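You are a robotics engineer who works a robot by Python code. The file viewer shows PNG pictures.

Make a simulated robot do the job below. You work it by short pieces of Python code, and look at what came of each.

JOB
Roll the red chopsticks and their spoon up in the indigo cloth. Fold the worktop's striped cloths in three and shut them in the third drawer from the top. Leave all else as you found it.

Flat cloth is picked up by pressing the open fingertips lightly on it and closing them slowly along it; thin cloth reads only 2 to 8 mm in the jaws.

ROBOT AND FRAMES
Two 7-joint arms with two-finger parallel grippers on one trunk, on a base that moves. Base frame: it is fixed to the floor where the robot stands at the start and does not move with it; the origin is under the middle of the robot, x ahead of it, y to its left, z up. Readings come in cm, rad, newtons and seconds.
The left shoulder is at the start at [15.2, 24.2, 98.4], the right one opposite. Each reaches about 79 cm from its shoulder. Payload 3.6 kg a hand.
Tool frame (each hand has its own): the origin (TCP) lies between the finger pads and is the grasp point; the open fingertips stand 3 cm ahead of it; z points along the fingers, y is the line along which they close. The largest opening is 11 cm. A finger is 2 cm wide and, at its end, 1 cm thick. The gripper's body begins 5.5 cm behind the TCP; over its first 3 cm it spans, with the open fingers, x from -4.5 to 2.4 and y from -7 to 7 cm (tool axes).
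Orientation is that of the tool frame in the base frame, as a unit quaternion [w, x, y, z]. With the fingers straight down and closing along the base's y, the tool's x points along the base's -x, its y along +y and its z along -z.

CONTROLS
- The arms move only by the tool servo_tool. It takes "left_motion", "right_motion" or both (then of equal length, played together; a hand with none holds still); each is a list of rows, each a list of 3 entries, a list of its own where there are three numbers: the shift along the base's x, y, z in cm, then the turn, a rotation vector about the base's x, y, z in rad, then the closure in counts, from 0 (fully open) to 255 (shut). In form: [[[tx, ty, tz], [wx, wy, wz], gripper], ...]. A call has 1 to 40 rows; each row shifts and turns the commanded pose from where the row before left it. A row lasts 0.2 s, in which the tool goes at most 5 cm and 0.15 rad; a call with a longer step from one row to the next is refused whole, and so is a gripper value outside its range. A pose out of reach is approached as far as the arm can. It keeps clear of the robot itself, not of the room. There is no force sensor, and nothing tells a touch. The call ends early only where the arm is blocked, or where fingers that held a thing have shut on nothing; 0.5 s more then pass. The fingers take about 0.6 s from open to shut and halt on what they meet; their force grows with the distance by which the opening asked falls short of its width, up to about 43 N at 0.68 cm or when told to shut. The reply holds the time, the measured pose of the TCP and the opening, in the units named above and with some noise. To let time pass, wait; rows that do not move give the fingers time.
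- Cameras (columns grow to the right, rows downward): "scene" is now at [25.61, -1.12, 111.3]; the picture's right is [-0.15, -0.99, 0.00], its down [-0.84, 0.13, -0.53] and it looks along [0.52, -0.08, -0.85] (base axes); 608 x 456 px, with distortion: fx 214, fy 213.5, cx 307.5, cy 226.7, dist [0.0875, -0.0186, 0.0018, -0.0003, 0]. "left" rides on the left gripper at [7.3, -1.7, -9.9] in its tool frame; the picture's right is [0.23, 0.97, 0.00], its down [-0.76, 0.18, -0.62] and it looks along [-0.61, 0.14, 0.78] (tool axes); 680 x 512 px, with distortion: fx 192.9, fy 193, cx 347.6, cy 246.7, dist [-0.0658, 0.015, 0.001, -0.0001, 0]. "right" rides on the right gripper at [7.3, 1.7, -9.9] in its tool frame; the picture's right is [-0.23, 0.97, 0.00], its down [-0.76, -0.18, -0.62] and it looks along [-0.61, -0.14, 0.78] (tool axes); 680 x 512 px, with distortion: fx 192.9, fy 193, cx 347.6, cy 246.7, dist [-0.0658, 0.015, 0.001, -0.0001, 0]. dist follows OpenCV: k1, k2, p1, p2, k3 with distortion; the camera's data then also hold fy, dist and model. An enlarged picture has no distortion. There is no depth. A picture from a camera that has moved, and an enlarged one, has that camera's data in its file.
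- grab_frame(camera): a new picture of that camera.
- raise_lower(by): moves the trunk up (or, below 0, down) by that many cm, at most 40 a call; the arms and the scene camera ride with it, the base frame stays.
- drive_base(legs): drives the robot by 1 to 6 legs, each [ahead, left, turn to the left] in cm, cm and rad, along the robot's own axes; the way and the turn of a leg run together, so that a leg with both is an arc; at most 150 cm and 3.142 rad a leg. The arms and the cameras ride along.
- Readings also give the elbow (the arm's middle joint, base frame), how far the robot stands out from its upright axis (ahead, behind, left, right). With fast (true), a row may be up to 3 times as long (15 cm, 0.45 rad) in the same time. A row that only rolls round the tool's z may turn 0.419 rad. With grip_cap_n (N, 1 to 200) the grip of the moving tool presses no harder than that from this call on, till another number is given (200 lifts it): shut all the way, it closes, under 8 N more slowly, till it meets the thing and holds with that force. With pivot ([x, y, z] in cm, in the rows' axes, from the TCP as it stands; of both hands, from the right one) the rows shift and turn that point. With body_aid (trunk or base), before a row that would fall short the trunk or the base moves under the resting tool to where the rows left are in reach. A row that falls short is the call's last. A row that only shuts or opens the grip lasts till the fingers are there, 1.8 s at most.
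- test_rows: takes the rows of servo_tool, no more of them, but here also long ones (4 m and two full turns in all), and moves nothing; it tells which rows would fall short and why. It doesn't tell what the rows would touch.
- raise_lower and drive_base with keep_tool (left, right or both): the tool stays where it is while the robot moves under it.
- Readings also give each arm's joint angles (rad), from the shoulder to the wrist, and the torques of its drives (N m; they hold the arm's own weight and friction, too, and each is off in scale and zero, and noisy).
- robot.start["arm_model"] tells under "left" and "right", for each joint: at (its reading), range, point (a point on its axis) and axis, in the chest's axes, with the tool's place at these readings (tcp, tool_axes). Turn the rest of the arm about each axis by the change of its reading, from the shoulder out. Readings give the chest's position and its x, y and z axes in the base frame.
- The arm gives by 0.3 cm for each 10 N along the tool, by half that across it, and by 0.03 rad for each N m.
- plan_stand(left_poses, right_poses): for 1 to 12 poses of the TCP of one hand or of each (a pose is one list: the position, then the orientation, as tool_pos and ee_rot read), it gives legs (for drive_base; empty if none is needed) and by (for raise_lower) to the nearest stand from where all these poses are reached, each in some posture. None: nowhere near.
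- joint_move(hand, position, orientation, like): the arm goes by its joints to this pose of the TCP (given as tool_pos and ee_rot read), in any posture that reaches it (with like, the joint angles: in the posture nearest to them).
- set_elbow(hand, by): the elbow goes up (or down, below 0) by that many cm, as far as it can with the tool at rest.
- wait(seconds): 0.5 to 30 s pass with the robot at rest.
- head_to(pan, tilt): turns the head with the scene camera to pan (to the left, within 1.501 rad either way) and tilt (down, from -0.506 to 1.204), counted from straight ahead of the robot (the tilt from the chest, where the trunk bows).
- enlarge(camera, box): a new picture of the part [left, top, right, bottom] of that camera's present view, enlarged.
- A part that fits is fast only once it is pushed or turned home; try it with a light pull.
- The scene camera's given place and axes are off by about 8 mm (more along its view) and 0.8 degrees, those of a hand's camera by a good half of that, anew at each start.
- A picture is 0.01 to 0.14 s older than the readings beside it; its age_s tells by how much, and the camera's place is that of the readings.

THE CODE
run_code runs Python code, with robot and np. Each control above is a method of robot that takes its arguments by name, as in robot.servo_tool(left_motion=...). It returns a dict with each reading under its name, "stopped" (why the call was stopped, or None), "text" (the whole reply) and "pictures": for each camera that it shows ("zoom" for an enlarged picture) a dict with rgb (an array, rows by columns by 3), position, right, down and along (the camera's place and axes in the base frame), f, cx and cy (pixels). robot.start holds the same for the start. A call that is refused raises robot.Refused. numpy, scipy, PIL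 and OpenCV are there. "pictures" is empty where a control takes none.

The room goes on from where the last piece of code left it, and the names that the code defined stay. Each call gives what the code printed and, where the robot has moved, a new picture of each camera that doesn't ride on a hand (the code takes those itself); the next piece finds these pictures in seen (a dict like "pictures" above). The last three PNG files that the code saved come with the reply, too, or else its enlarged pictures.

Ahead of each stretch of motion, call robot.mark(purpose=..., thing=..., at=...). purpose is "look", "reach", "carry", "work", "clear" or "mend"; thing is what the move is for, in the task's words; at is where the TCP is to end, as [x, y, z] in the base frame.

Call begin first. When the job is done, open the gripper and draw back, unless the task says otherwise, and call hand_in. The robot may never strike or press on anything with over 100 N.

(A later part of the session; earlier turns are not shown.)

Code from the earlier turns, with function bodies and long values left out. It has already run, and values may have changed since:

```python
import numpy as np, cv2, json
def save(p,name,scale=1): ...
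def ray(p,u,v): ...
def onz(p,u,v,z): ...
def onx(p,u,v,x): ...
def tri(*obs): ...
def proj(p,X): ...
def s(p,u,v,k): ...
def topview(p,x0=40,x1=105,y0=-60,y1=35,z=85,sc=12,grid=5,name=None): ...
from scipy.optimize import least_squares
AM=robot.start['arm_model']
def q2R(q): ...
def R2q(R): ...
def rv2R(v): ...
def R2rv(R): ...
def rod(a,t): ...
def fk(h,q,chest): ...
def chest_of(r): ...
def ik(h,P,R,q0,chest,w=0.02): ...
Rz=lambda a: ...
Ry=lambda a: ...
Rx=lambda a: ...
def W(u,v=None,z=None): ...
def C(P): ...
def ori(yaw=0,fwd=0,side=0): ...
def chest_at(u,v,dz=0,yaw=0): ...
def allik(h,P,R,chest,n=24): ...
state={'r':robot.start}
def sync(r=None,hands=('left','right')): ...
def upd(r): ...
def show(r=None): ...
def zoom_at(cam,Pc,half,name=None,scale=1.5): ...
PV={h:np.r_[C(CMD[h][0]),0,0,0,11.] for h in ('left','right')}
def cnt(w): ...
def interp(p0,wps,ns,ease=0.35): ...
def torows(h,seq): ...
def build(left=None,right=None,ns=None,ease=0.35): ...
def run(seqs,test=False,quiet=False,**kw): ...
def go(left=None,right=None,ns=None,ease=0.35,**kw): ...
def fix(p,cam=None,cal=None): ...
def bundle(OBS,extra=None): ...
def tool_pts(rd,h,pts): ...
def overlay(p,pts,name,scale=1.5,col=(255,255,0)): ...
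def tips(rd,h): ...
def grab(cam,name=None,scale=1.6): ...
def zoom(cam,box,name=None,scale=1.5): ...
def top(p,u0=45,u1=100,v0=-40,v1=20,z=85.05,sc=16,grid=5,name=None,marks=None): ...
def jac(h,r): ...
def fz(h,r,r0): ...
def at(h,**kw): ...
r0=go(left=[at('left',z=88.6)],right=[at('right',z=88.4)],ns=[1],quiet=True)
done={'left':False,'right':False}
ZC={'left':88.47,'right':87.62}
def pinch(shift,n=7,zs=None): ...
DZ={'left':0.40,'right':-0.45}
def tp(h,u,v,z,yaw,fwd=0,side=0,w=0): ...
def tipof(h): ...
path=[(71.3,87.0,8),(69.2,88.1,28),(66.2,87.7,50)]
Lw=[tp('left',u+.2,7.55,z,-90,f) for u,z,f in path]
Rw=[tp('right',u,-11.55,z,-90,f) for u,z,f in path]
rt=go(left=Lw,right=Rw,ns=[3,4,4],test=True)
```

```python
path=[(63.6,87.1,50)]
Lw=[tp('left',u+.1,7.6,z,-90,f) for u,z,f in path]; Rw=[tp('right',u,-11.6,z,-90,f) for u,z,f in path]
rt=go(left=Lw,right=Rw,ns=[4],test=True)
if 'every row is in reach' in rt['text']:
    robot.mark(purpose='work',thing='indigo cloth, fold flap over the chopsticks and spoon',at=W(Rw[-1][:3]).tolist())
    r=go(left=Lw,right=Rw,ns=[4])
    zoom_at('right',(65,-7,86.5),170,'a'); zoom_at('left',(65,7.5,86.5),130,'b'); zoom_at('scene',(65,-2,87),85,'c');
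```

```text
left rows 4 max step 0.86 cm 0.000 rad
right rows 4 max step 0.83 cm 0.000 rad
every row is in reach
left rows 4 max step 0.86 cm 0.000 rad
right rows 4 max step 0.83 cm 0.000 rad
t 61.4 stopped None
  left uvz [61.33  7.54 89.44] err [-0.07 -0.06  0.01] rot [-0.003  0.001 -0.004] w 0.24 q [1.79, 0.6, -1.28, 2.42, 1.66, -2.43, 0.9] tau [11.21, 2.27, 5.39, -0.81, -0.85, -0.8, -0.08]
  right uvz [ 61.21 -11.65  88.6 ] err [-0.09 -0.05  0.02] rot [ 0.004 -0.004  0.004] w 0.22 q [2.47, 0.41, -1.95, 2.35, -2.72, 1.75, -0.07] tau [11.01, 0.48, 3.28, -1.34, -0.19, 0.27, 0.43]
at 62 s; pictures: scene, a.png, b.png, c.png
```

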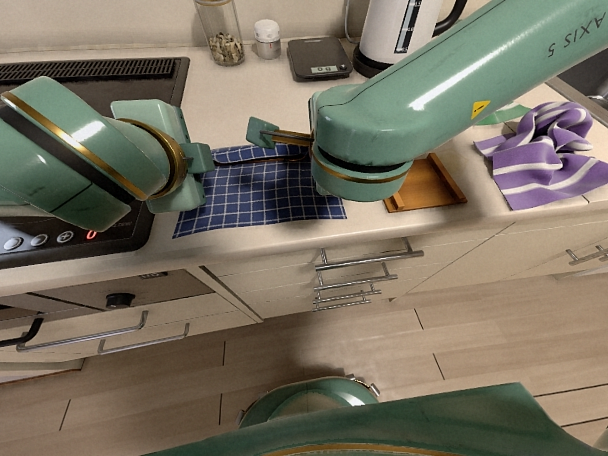

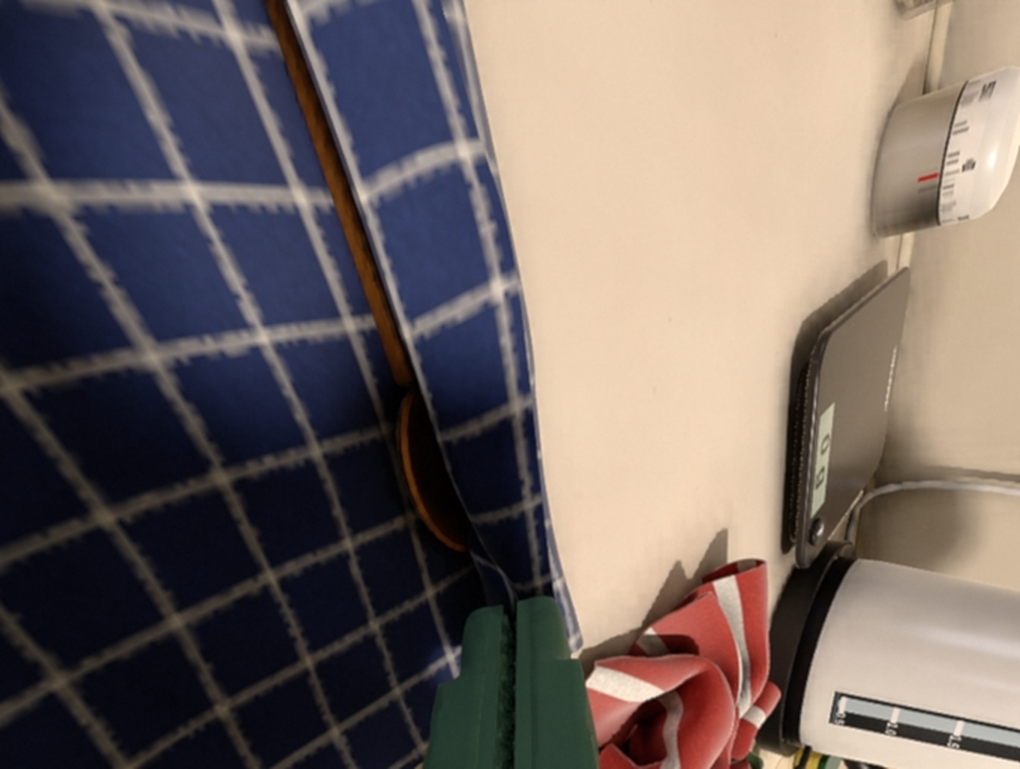

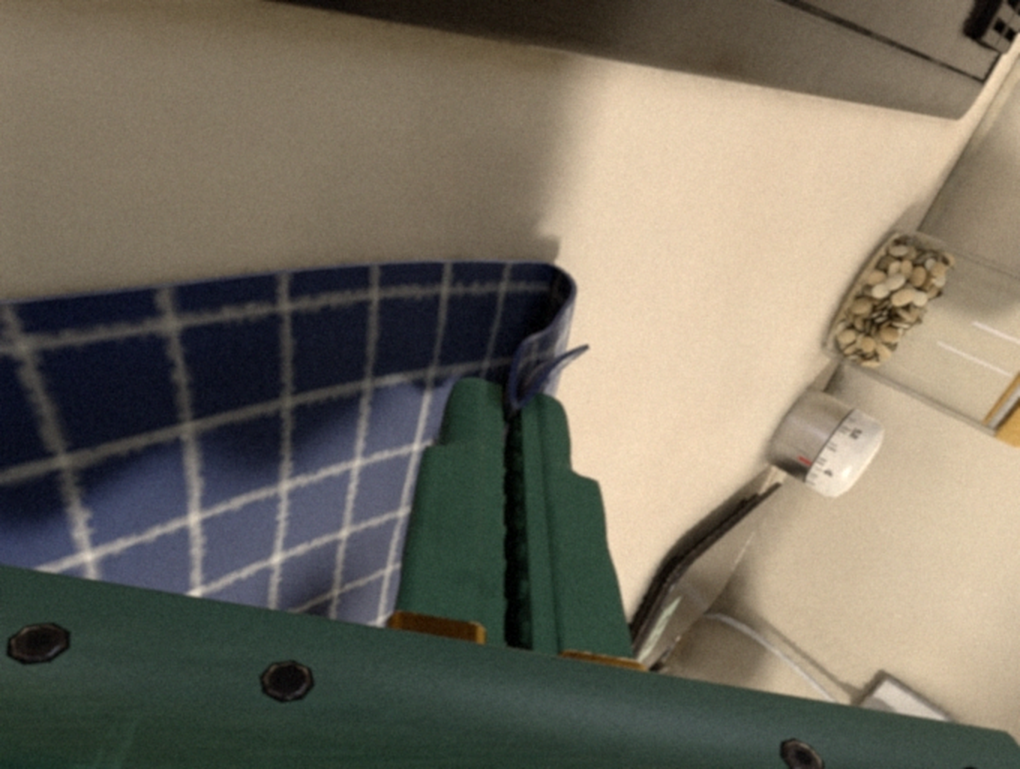

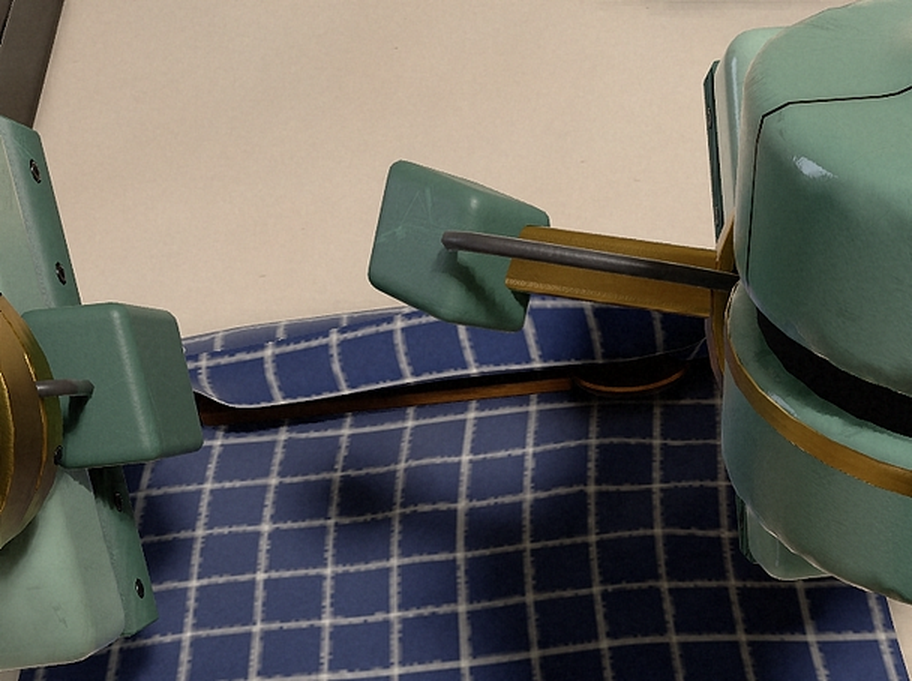

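```python
def gp(p,u,v,z=85.05,k=1):
    q=fix(p); return C(onz(q,(u+.5)/k-.5,(v+.5)/k-.5,z)).round(2)
S=grab('scene'); print(gp(S,172,238),gp(S,347,218))
robot.mark(purpose='clear',thing='indigo cloth',at=W(57,-11.5,92).tolist())
Lw=[tp('left',64.0,7.6,87.7,-90,50,0,3.2)]; Rw=[tp('right',63.9,-11.6,87.7,-90,50,0,3.2)]
r=go(left=Lw,right=Rw,ns=[3],ease=1,quiet=True)
zoom_at('scene',(65,-2,87),85,'a');
Lw=[tp('left',61.0,7.7,89.5,-90,44,0,3.2),tp('left',54.5,7.9,89.5,-90,12,0,2.8),tp('left',52.6,7.9,86.3,-90,0,0,2.8)]
Rw=[tp('right',61.0,-11.4,89.5,-90,44,0,3.2),tp('right',54.5,-11.2,89.5,-90,12,0,2.8),tp('right',52.5,-11.2,86.3,-90,0,0,2.8)]
rt=go(left=Lw,right=Rw,ns=[3,5,4],test=True)
if 'every row is in reach' in rt['text']:
    robot.mark(purpose='reach',thing='indigo cloth, near edge',at=W(Rw[-1][:3]).tolist())
    r=go(left=Lw,right=Rw,ns=[3,5,4])
    zoom_at('scene',(62,-2,87),110,'a'); grab('right','b'); grab('left','c')
```

```text
[50.42 10.95 85.05] [ 50.02 -13.81  85.05]
left rows 12 max step 1.37 cm 0.136 rad
right rows 12 max step 1.34 cm 0.136 rad
every row is in reach
left rows 12 max step 1.37 cm 0.136 rad
right rows 12 max step 1.34 cm 0.136 rad
t 65.5 stopped None
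  left uvz [52.45  7.91 89.66] err [-0.15  0.01 -0.04] rot [-0.002 -0.001 -0.003] w 2.94 q [2.03, 0.61, -1.28, 2.17, 2.63, -2.26, 0.84] tau [11.92, 0.53, 5.9, -1.07, -0.12, 0.05, -0.02]
  right uvz [ 52.46 -11.23  88.83] err [-0.04 -0.03 -0.02] rot [-0.    -0.003  0.004] w 2.92 q [2.33, 0.48, -1.63, 2.1, -1.8, 1.82, -0.55] tau [11.76, 0.01, 5.55, -1.31, 0.11, -0.34, 0.35]
at 66 s; pictures: scene, a.png, b.png, c.png
```

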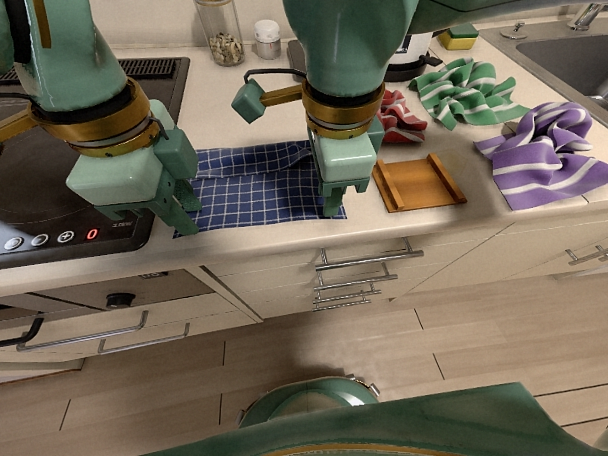

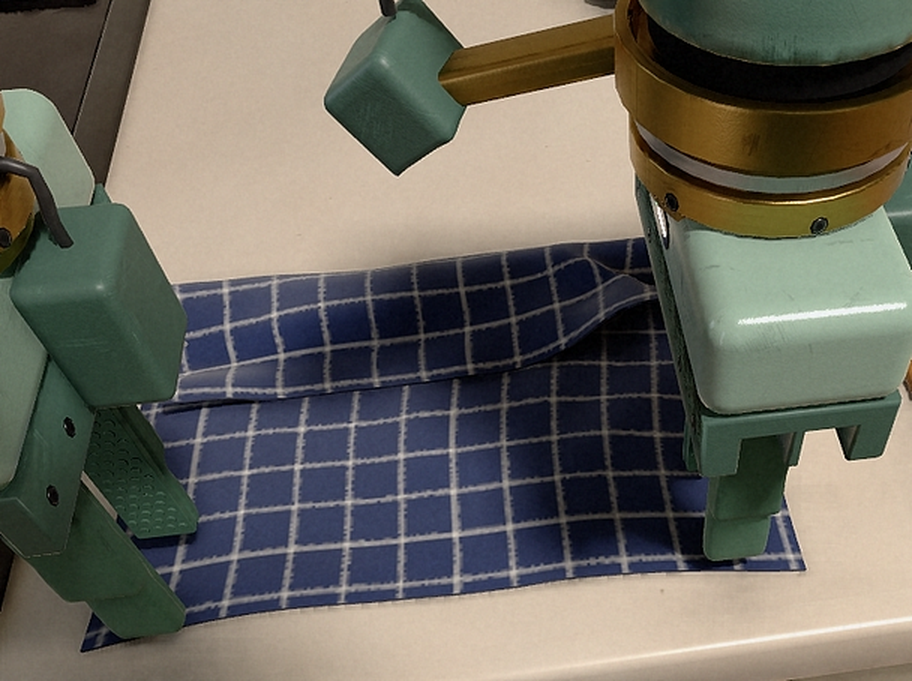

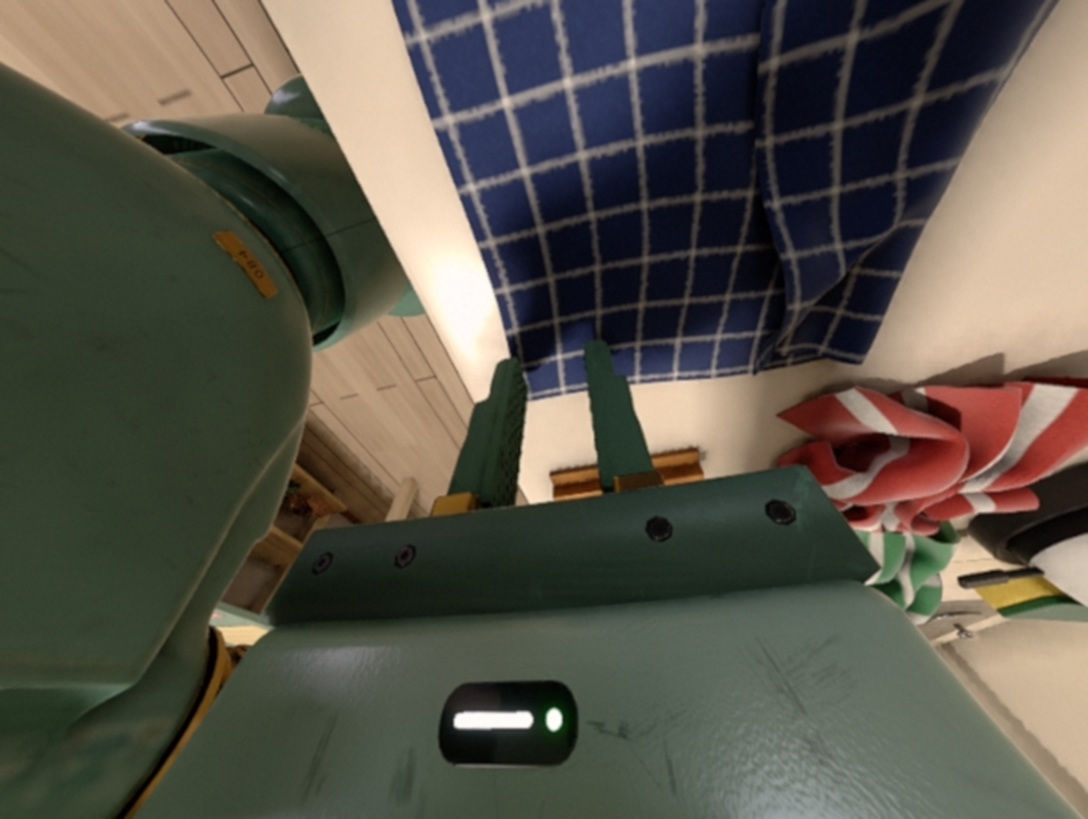

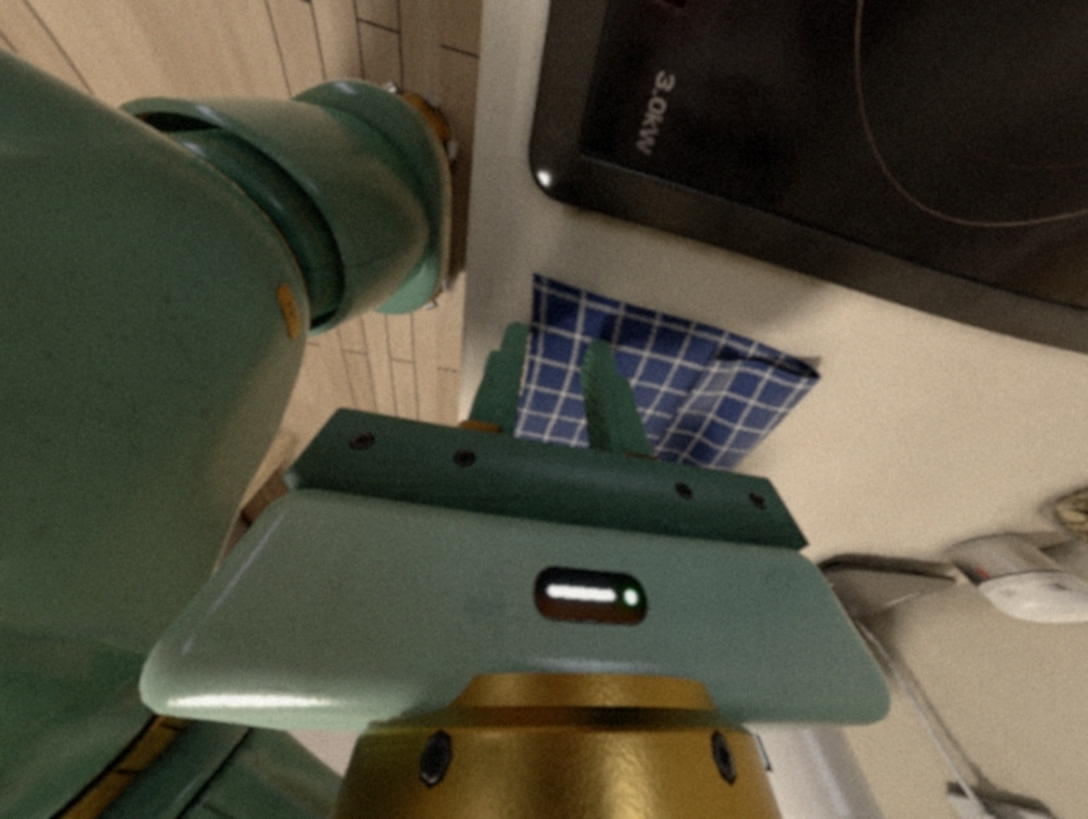

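```python
robot.mark(purpose='reach',thing='indigo cloth, near edge',at=W(52.3,-11.2,87.5).tolist())
r0=state['r']
r=go(left=[at('left',u=52.6,z=ZC['left']-.15)],right=[at('right',u=52.3,z=ZC['right']-.15)],ns=[3])
print({h:round(fz(h,r,r0),1) for h in ZC})
zoom_at('right',(57,-10,85.2),190,'a'); zoom_at('left',(57,7.9,85.2),190,'b');
```

```text
left rows 3 max step 0.59 cm 0.000 rad
right rows 3 max step 0.60 cm 0.000 rad
t 67.5 stopped None
  left uvz [52.51  7.81 88.38] err [-0.09 -0.09  0.06] rot [-0.002 -0.004 -0.003] w 2.84 q [1.99, 0.61, -1.29, 2.18, 2.58, -2.26, 0.84] tau [12.05, 0.09, 5.19, -1.07, 0.0, 0.05, -0.03]
  right uvz [ 52.23 -11.26  87.79] err [-0.07 -0.06  0.32] rot [0.002 0.001 0.001] w 2.64 q [2.3, 0.48, -1.64, 2.12, -1.82, 1.8, -0.52] tau [9.42, -1.12, 2.69, -0.39, -0.17, -0.49, 0.37]
{'left': 1.0, 'right': 9.4}
at 68 s; pictures: scene, a.png, b.png
```

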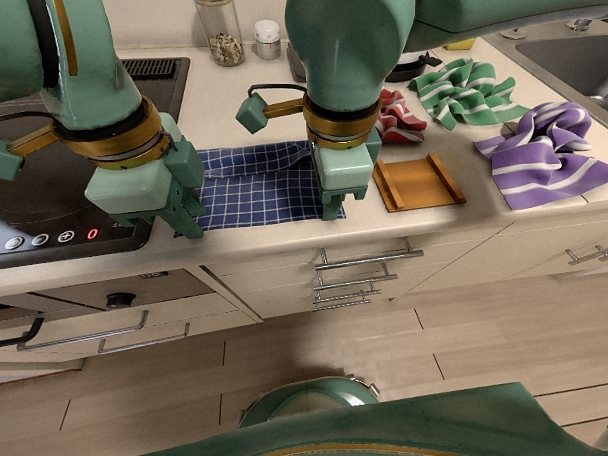

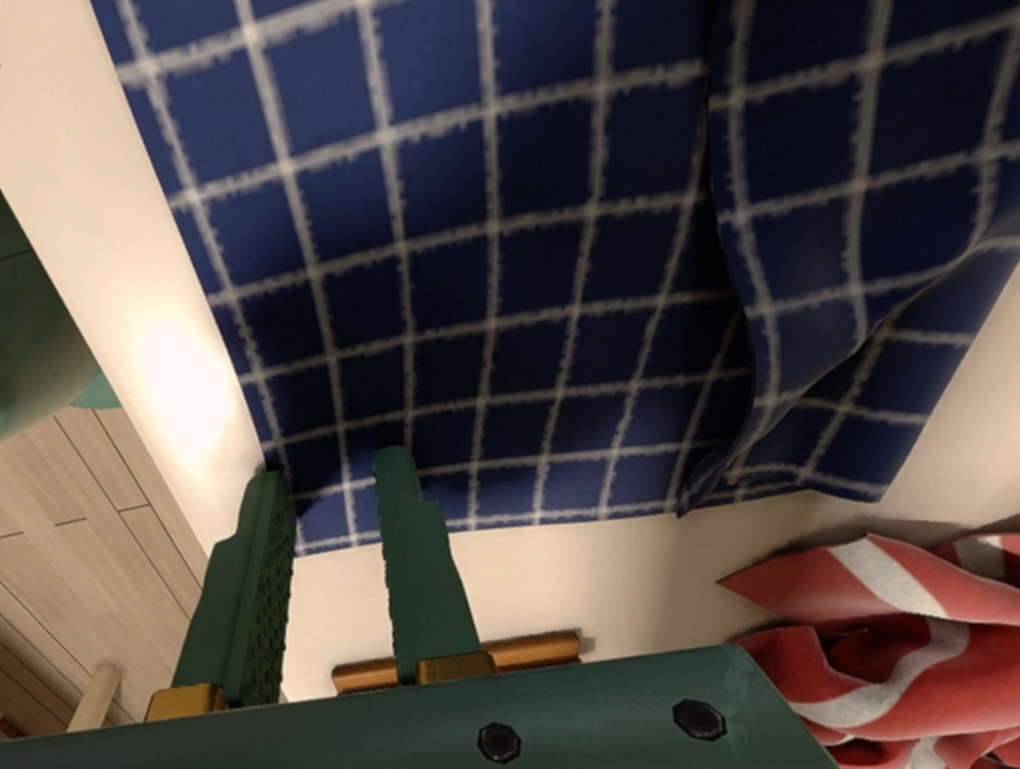

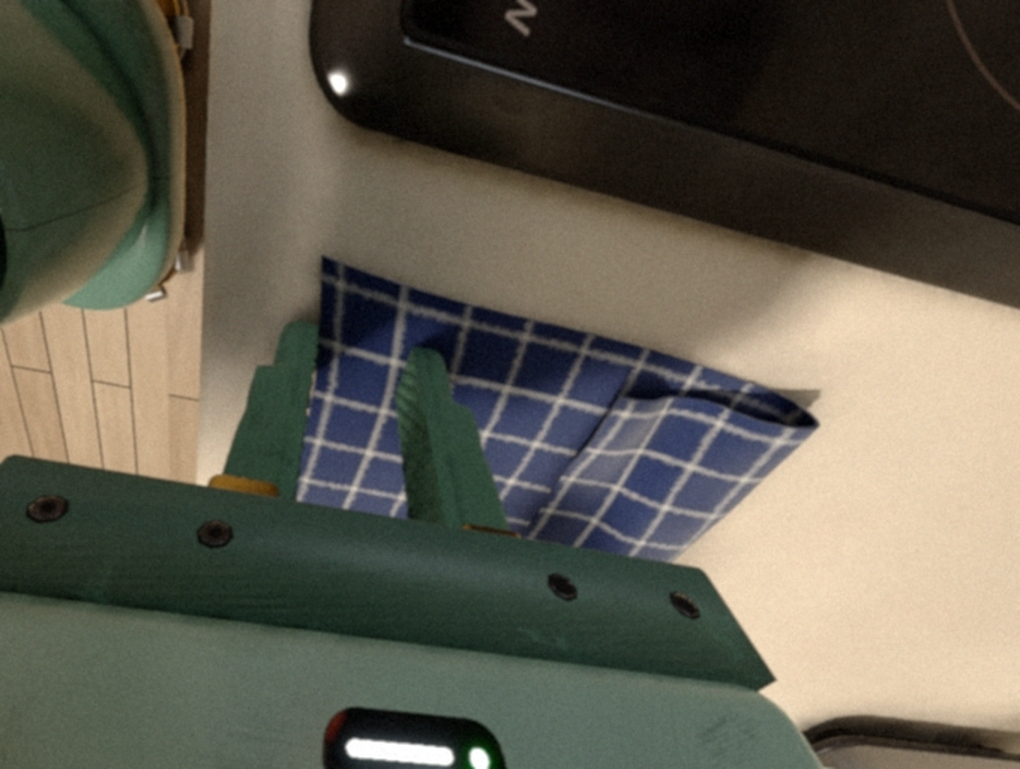

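```python
r=go(left=[at('left',u=53.0,z=88.55),at('left',u=53.15,z=88.12)],right=[at('right',z=87.55),at('right',z=87.6)],ns=[1,2])
print({h:round(fz(h,r,r0),1) for h in ZC})
zoom_at('left',(54,7.9,85.2),110,'c');
robot.mark(purpose='work',thing='indigo cloth, pinch near edge',at=W(53.5,-11.2,87.6).tolist())
r=pinch({'left':[1.2,0],'right':[1.2,0]})
zoom_at('right',(57,-10,85.2),190,'a'); zoom_at('left',(57,7.9,85.2),190,'b');
```

```text
left rows 3 max step 0.46 cm 0.000 rad
right rows 3 max step 0.08 cm 0.000 rad
t 68.9 stopped None
  left uvz [53.1   7.89 88.39] err [-0.05 -0.01  0.27] rot [-0.002 -0.001 -0.003] w 2.84 q [1.99, 0.61, -1.29, 2.17, 2.58, -2.26, 0.82] tau [10.64, 0.07, 4.28, -1.04, -0.28, -0.06, -0.03]
  right uvz [ 52.2  -11.24  87.81] err [-0.1  -0.04  0.21] rot [ 0.001 -0.002 -0.001] w 2.92 q [2.3, 0.48, -1.64, 2.12, -1.82, 1.8, -0.52] tau [10.5, -0.66, 4.06, -0.87, 0.11, -0.33, 0.32]
{'left': 5.0, 'right': 5.0}
left rows 8 max step 0.17 cm 0.000 rad
right rows 8 max step 0.17 cm 0.000 rad
t 70.7 stopped None
  left uvz [54.27  7.78 88.39] err [-0.08 -0.12  0.27] rot [ 0.     0.003 -0.003] w 0.18 q [1.98, 0.6, -1.3, 2.12, 2.57, -2.27, 0.79] tau [11.37, 0.6, 4.22, -1.43, -0.28, -0.56, 0.03]
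  right uvz [ 53.33 -11.2   87.79] err [-0.17  0.    0.19] rot [ 0.003  0.003 -0.001] w 0.24 q [2.3, 0.48, -1.66, 2.08, -1.82, 1.8, -0.56] tau [11.1, -0.15, 3.61, -0.74, -0.2, 0.0, 0.39]
at 71 s; pictures: scene, c.png, a.png, b.png
```

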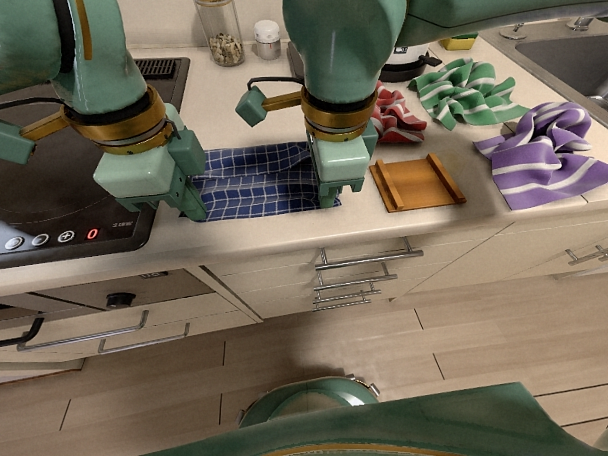

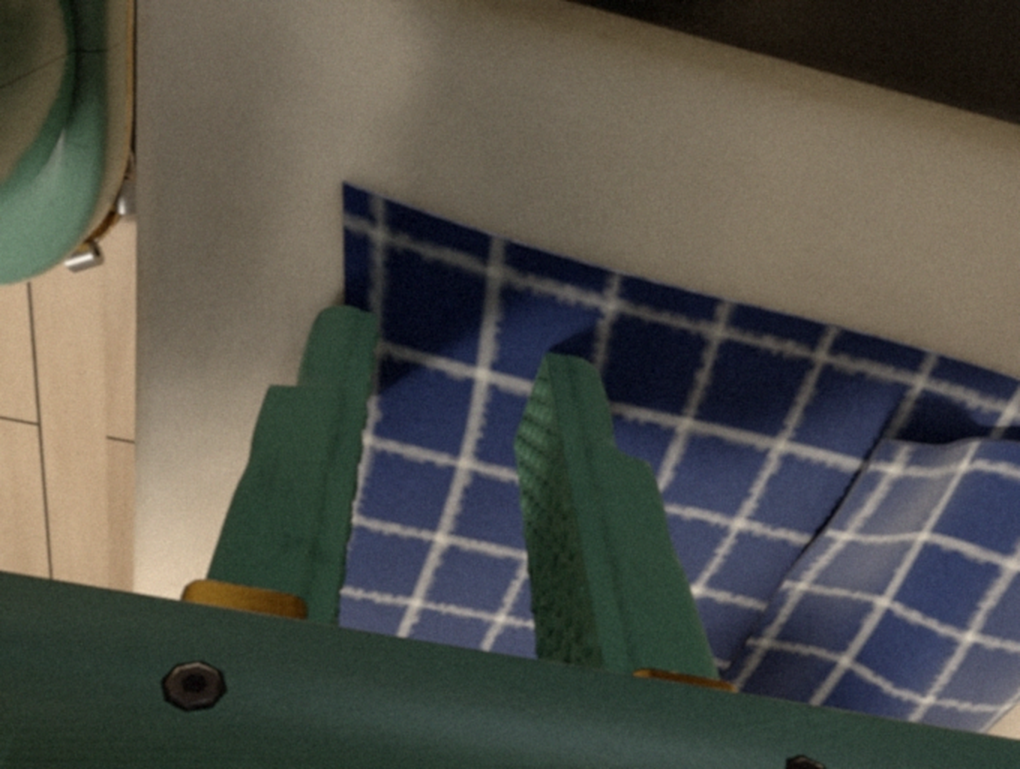

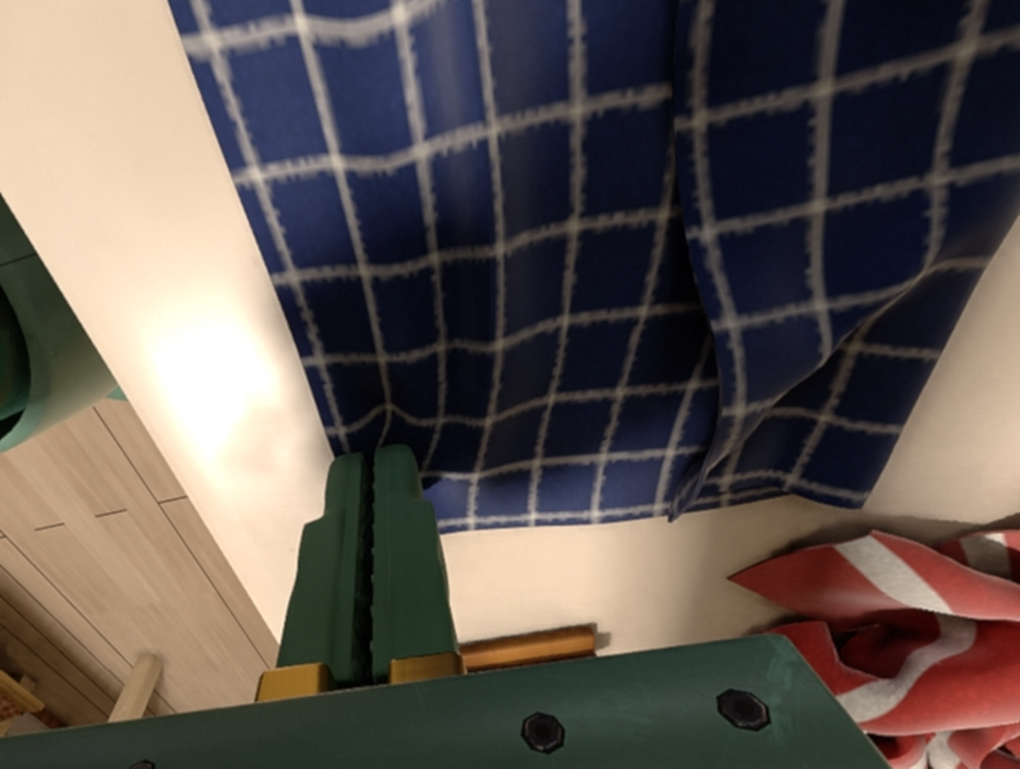

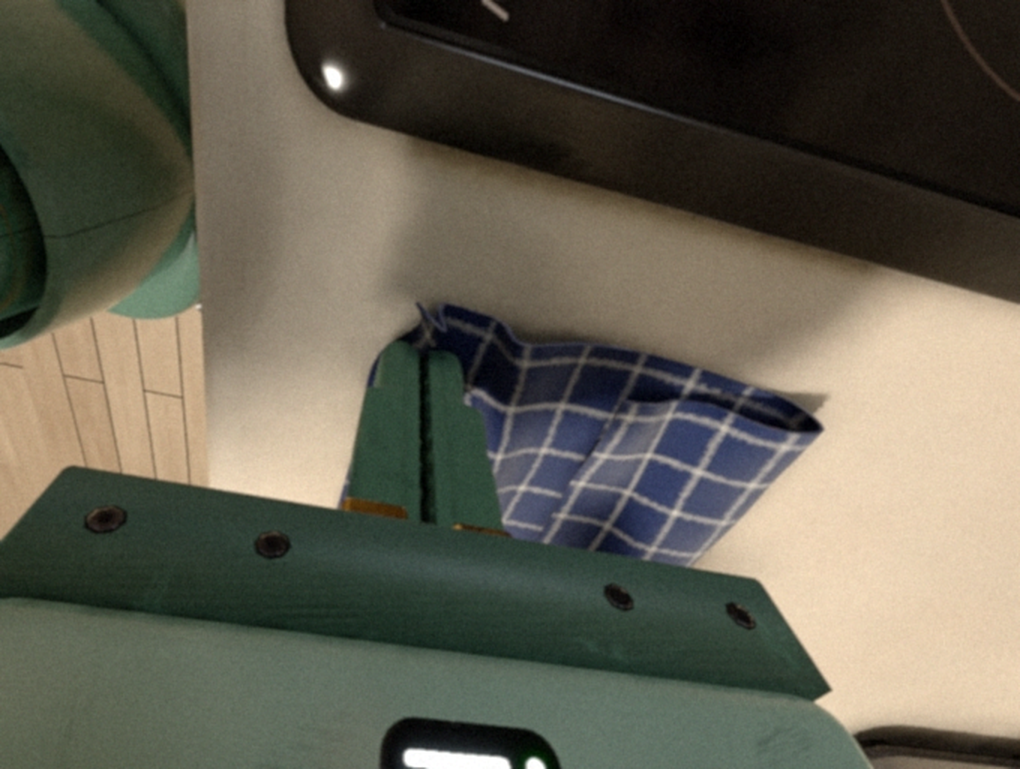

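```python
DZ={'left':0.35,'right':-0.35}
path=[(55.8,88.8,0),(61.0,92.2,-8),(66.8,91.0,-16),(70.2,88.0,-20)]
Lw=[tp('left',u+.3,7.85,z,-90,f) for u,z,f in path]; Rw=[tp('right',u,-11.3,z,-90,f) for u,z,f in path]
rt=go(left=Lw,right=Rw,ns=[3,4,4,4],test=True)
if 'every row is in reach' in rt['text']:
    robot.mark(purpose='work',thing='indigo cloth, wind it over the bundle',at=W(Rw[-1][:3]).tolist())
    r=go(left=Lw,right=Rw,ns=[3,4,4,4])
    zoom_at('right',(67,-7,86.5),190,'a'); zoom_at('left',(67,7.5,86.5),140,'b'); zoom_at('scene',(66,-2,87),85,'c');
```

```text
left rows 15 max step 1.79 cm 0.046 rad
right rows 15 max step 1.78 cm 0.046 rad
left hand would fall short: row 9, 10, 11 (row 9: joint 5 at its end (1 is at the shoulder); short by 1.7 cm and 0.052 rad; another posture of the arm reaches the last pose; with body_aid the robot looks for a place from which the rows are in reach)
at 71 s; pictures: scene
```

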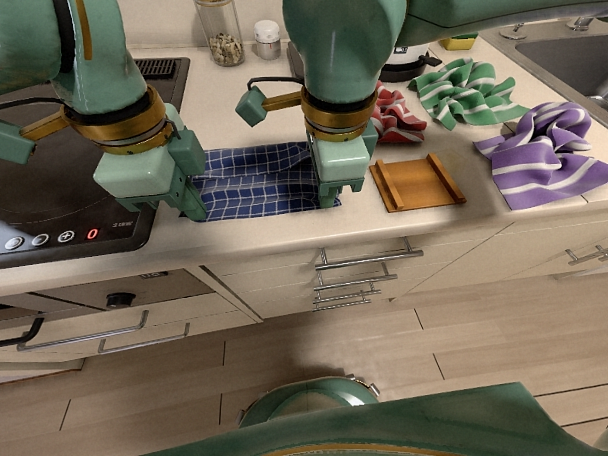

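```python
def ikz(h,p,q0,ez,chest=None):
    chest=chest or chest_of(state['r']); P=W(p[:3]);R=ori(*p[3:6])
    lo,hi=np.array(AM[h]['range']).T; lo=lo.copy();hi=hi.copy(); lo[4]=-4;hi[4]=4;lo[6]=-5;hi[6]=5
    def f(q):
        a,b,pts,_=fk(h,q,chest); return np.r_[(a-P)/10,R2rv(b@R.T),(pts[3][2]-ez)/300]
    so=least_squares(f,np.clip(q0,lo+1e-3,hi-1e-3),bounds=(lo,hi)); return so.x,np.abs(so.fun[:6]).max(),fk(h,so.x,chest)[2][3][2]
print(state['r']['left_elbow'],state['r']['right_elbow'])
for p in [PV['left'],Lw[1],Lw[2],Lw[3]]:
    print(np.round(p,1))
    for ez in (95,100,105,110,115):
        q,e,z=ikz('left',p,np.array(state['r']['left_joint angles']),ez); print('   ',round(z),q.round(2),round(e,3))
for fl in [(0,-4,-8,-14),(0,-3,-6,-18),(0,-5,-10,-20)]:
    Lw=[tp('left',u+.3,7.85,z,-90,f) for (u,z,_),f in zip(path,fl)]; Rw=[tp('right',u,-11.3,z,-90,f) for (u,z,_),f in zip(path,fl)]
    go(left=Lw,right=Rw,ns=[3,4,4,4],test=True)
```

```text
[44.19, 43.3, 100.2] [56.4, -31.39, 108.18]
[ 54.4   7.9  88.1 -90.    0.    0.    0. ]
    95 [ 1.78  0.54 -1.07  2.12  2.77 -2.66  1.1 ] 0.0
    100 [ 1.98  0.61 -1.3   2.12  2.56 -2.27  0.78] 0.0
    105 [ 2.19  0.64 -1.54  2.12  2.48 -1.98  0.57] 0.0
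    110 [ 2.41  0.62 -1.78  2.12  2.45 -1.73  0.39] 0.0
    115 [ 2.63  0.56 -2.03  2.12  2.47 -1.48  0.21] 0.0
[ 61.7   7.8  95.5 -90.   -8.    0.    0. ]
    102 [ 2.02  0.44 -1.15  1.62  3.1  -2.86  1.  ] 0.002
    102 [ 2.02  0.44 -1.15  1.61  3.11 -2.86  1.  ] 0.0
    105 [ 2.15  0.48 -1.34  1.61  2.9  -2.5   0.65] 0.0
    110 [ 2.37  0.5  -1.64  1.61  2.83 -2.17  0.33] 0.0
    115 [ 2.59  0.45 -1.95  1.61  2.87 -1.9   0.07] 0.0
[ 67.9   7.8  94.2 -90.  -16.    0.    0. ]
    103 [ 2.08  0.31 -1.31  1.17  3.12 -2.86  0.7 ] 0.002
    103 [ 2.09  0.31 -1.32  1.17  3.12 -2.86  0.7 ] 0.001
    105 [ 2.15  0.32 -1.44  1.17  3.02 -2.65  0.49] 0.0
    110 [ 2.36  0.31 -1.82  1.17  3.   -2.27  0.1 ] 0.0
    115 [ 2.57  0.21 -2.24  1.17  3.17 -2.   -0.23] 0.0
[ 71.5   7.8  91.2 -90.  -20.    0.    0. ]
    103 [ 2.07  0.18 -1.39  0.85  3.07 -2.86  0.48] 0.002
    103 [ 2.07  0.18 -1.4   0.85  3.07 -2.86  0.48] 0.001
    105 [ 2.17  0.19 -1.64  0.85  3.02 -2.58  0.19] 0.0
    110 [ 2.38  0.11 -2.2   0.85  3.24 -2.21 -0.22] 0.0
    112 [ 2.49  0.   -2.57  0.85  3.49 -2.08 -0.44] 0.001
left rows 15 max step 1.75 cm 0.032 rad
right rows 15 max step 1.75 cm 0.032 rad
every row is in reach
left rows 15 max step 1.74 cm 0.065 rad
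right rows 15 max step 1.74 cm 0.065 rad
left hand would fall short: row 15 (row 15: joint 5 at its end (1 is at the shoulder); short by 0.5 cm and 0.035 rad; another posture of the arm reaches the last pose; with body_aid the robot looks for a place from which the rows are in reach)
left rows 15 max step 1.76 cm 0.053 rad
right rows 15 max step 1.76 cm 0.053 rad
left hand would fall short: row 13, 14, 15 (row 13: joint 5 at its end (1 is at the shoulder); short by 1.4 cm and 0.052 rad; another posture of the arm reaches the last pose; with body_aid the robot looks for a place from which the rows are in reach)
at 71 s; pictures: scene
```

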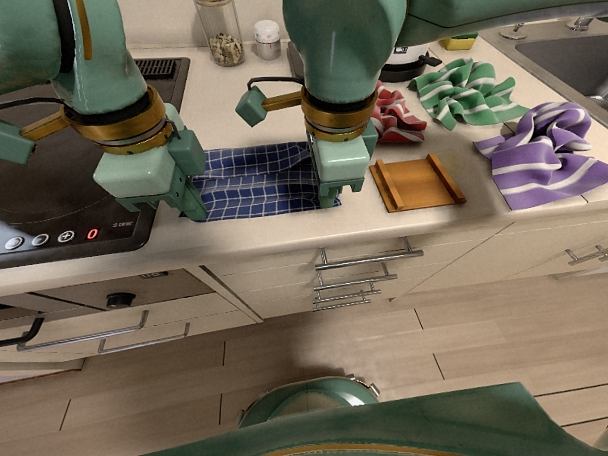

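```python
Lw=[tp('left',u+.3,7.85,z,-90,f) for (u,z,_),f in zip(path,(0,-4,-8,-14))]; Rw=[tp('right',u,-11.3,z,-90,f) for (u,z,_),f in zip(path,(0,-5,-11,-18))]
rt=go(left=Lw,right=Rw,ns=[3,4,4,4],test=True)
if 'every row is in reach' in rt['text']:
    robot.mark(purpose='work',thing='indigo cloth, wind it over the bundle',at=W(Rw[-1][:3]).tolist())
    r=go(left=Lw,right=Rw,ns=[3,4,4,4])
    zoom_at('right',(67,-7,86.5),190,'a'); zoom_at('left',(67,7.5,86.5),140,'b'); zoom_at('scene',(66,-2,87),85,'c');
```

```text
left rows 15 max step 1.75 cm 0.032 rad
right rows 15 max step 1.75 cm 0.037 rad
every row is in reach
left rows 15 max step 1.75 cm 0.032 rad
right rows 15 max step 1.75 cm 0.037 rad
t 74.2 stopped None
  left uvz [71.23  7.78 91.21] err [ 0.   -0.07 -0.05] rot [-0.006 -0.002 -0.   ] w 0.16 q [2.13, 0.27, -1.51, 1.04, 2.82, -2.48, 0.23] tau [17.23, 1.91, 4.83, -0.45, -0.26, -0.21, 0.0]
  right uvz [ 71.08 -11.27  90.53] err [-0.04  0.03  0.03] rot [0.003 0.002 0.001] w 0.24 q [2.3, 0.08, -1.95, 0.85, -1.68, 2.24, -1.65] tau [17.39, 1.62, 3.17, -1.73, -0.04, -0.11, 0.39]
at 74 s; pictures: scene, a.png, b.png, c.png
```

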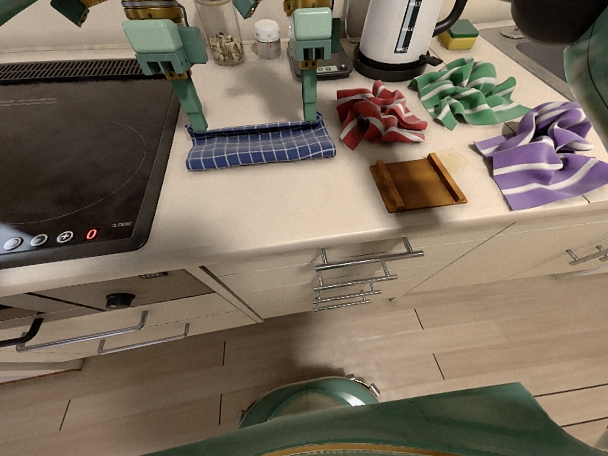

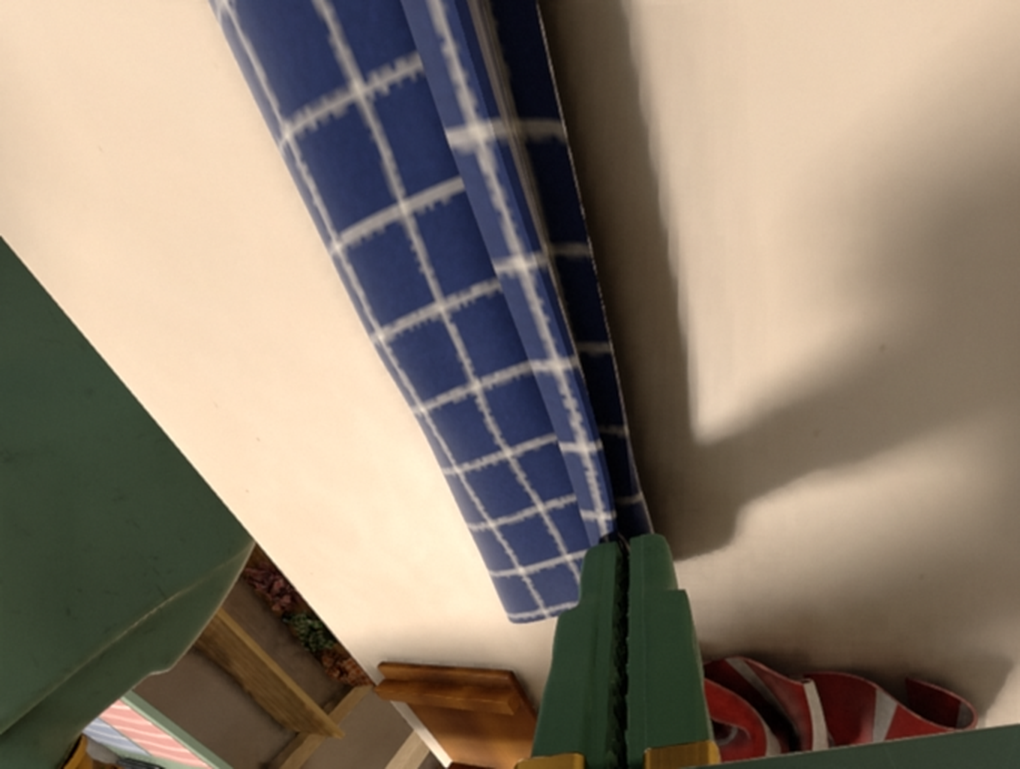

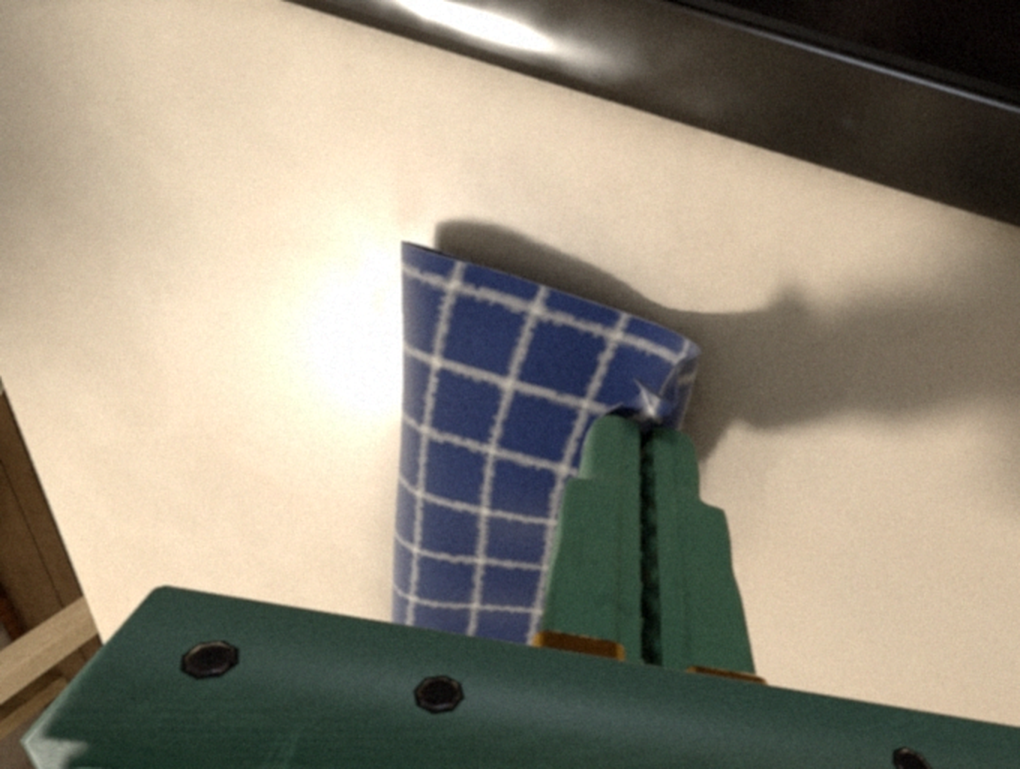

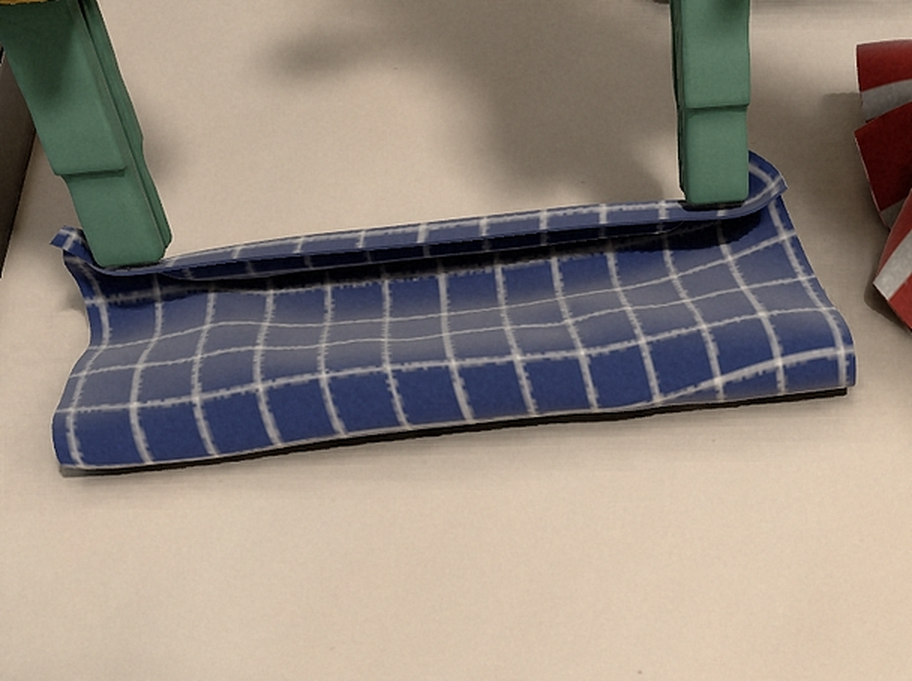

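```python
Lw=[tp('left',73.6,7.85,86.6,-90,-12)]; Rw=[tp('right',73.0,-11.3,86.6,-90,-14)]
rt=go(left=Lw,right=Rw,ns=[4],test=True)
if 'every row is in reach' in rt['text']:
    robot.mark(purpose='work',thing='indigo cloth, wind it over the bundle',at=W(Rw[-1][:3]).tolist())
    r=go(left=Lw,right=Rw,ns=[4])
    zoom_at('right',(68,-7,86.5),190,'a'); zoom_at('left',(68,7.5,86.5),140,'b'); zoom_at('scene',(67,-2,87),85,'c');
```

```text
left rows 4 max step 1.03 cm 0.011 rad
right rows 4 max step 0.91 cm 0.022 rad
every row is in reach
left rows 4 max step 1.03 cm 0.011 rad
right rows 4 max step 0.91 cm 0.022 rad
t 75.4 stopped None
  left uvz [74.29  7.79 89.81] err [ 0.07 -0.06 -0.07] rot [0.    0.004 0.   ] w 0.16 q [2.09, 0.18, -1.46, 0.84, 2.7, -2.49, 0.11] tau [17.75, 2.12, 4.94, -0.49, -0.41, -0.4, 0.0]
  right uvz [ 73.73 -11.3   89.12] err [ 0.01 -0.   -0.04] rot [ 0.005 -0.    -0.004] w 0.24 q [2.26, 0.03, -1.96, 0.73, -1.7, 2.18, -1.68] tau [18.66, 1.7, 2.45, -1.82, -0.26, -0.18, 0.37]
at 75 s; pictures: scene, a.png, b.png, c.png
```

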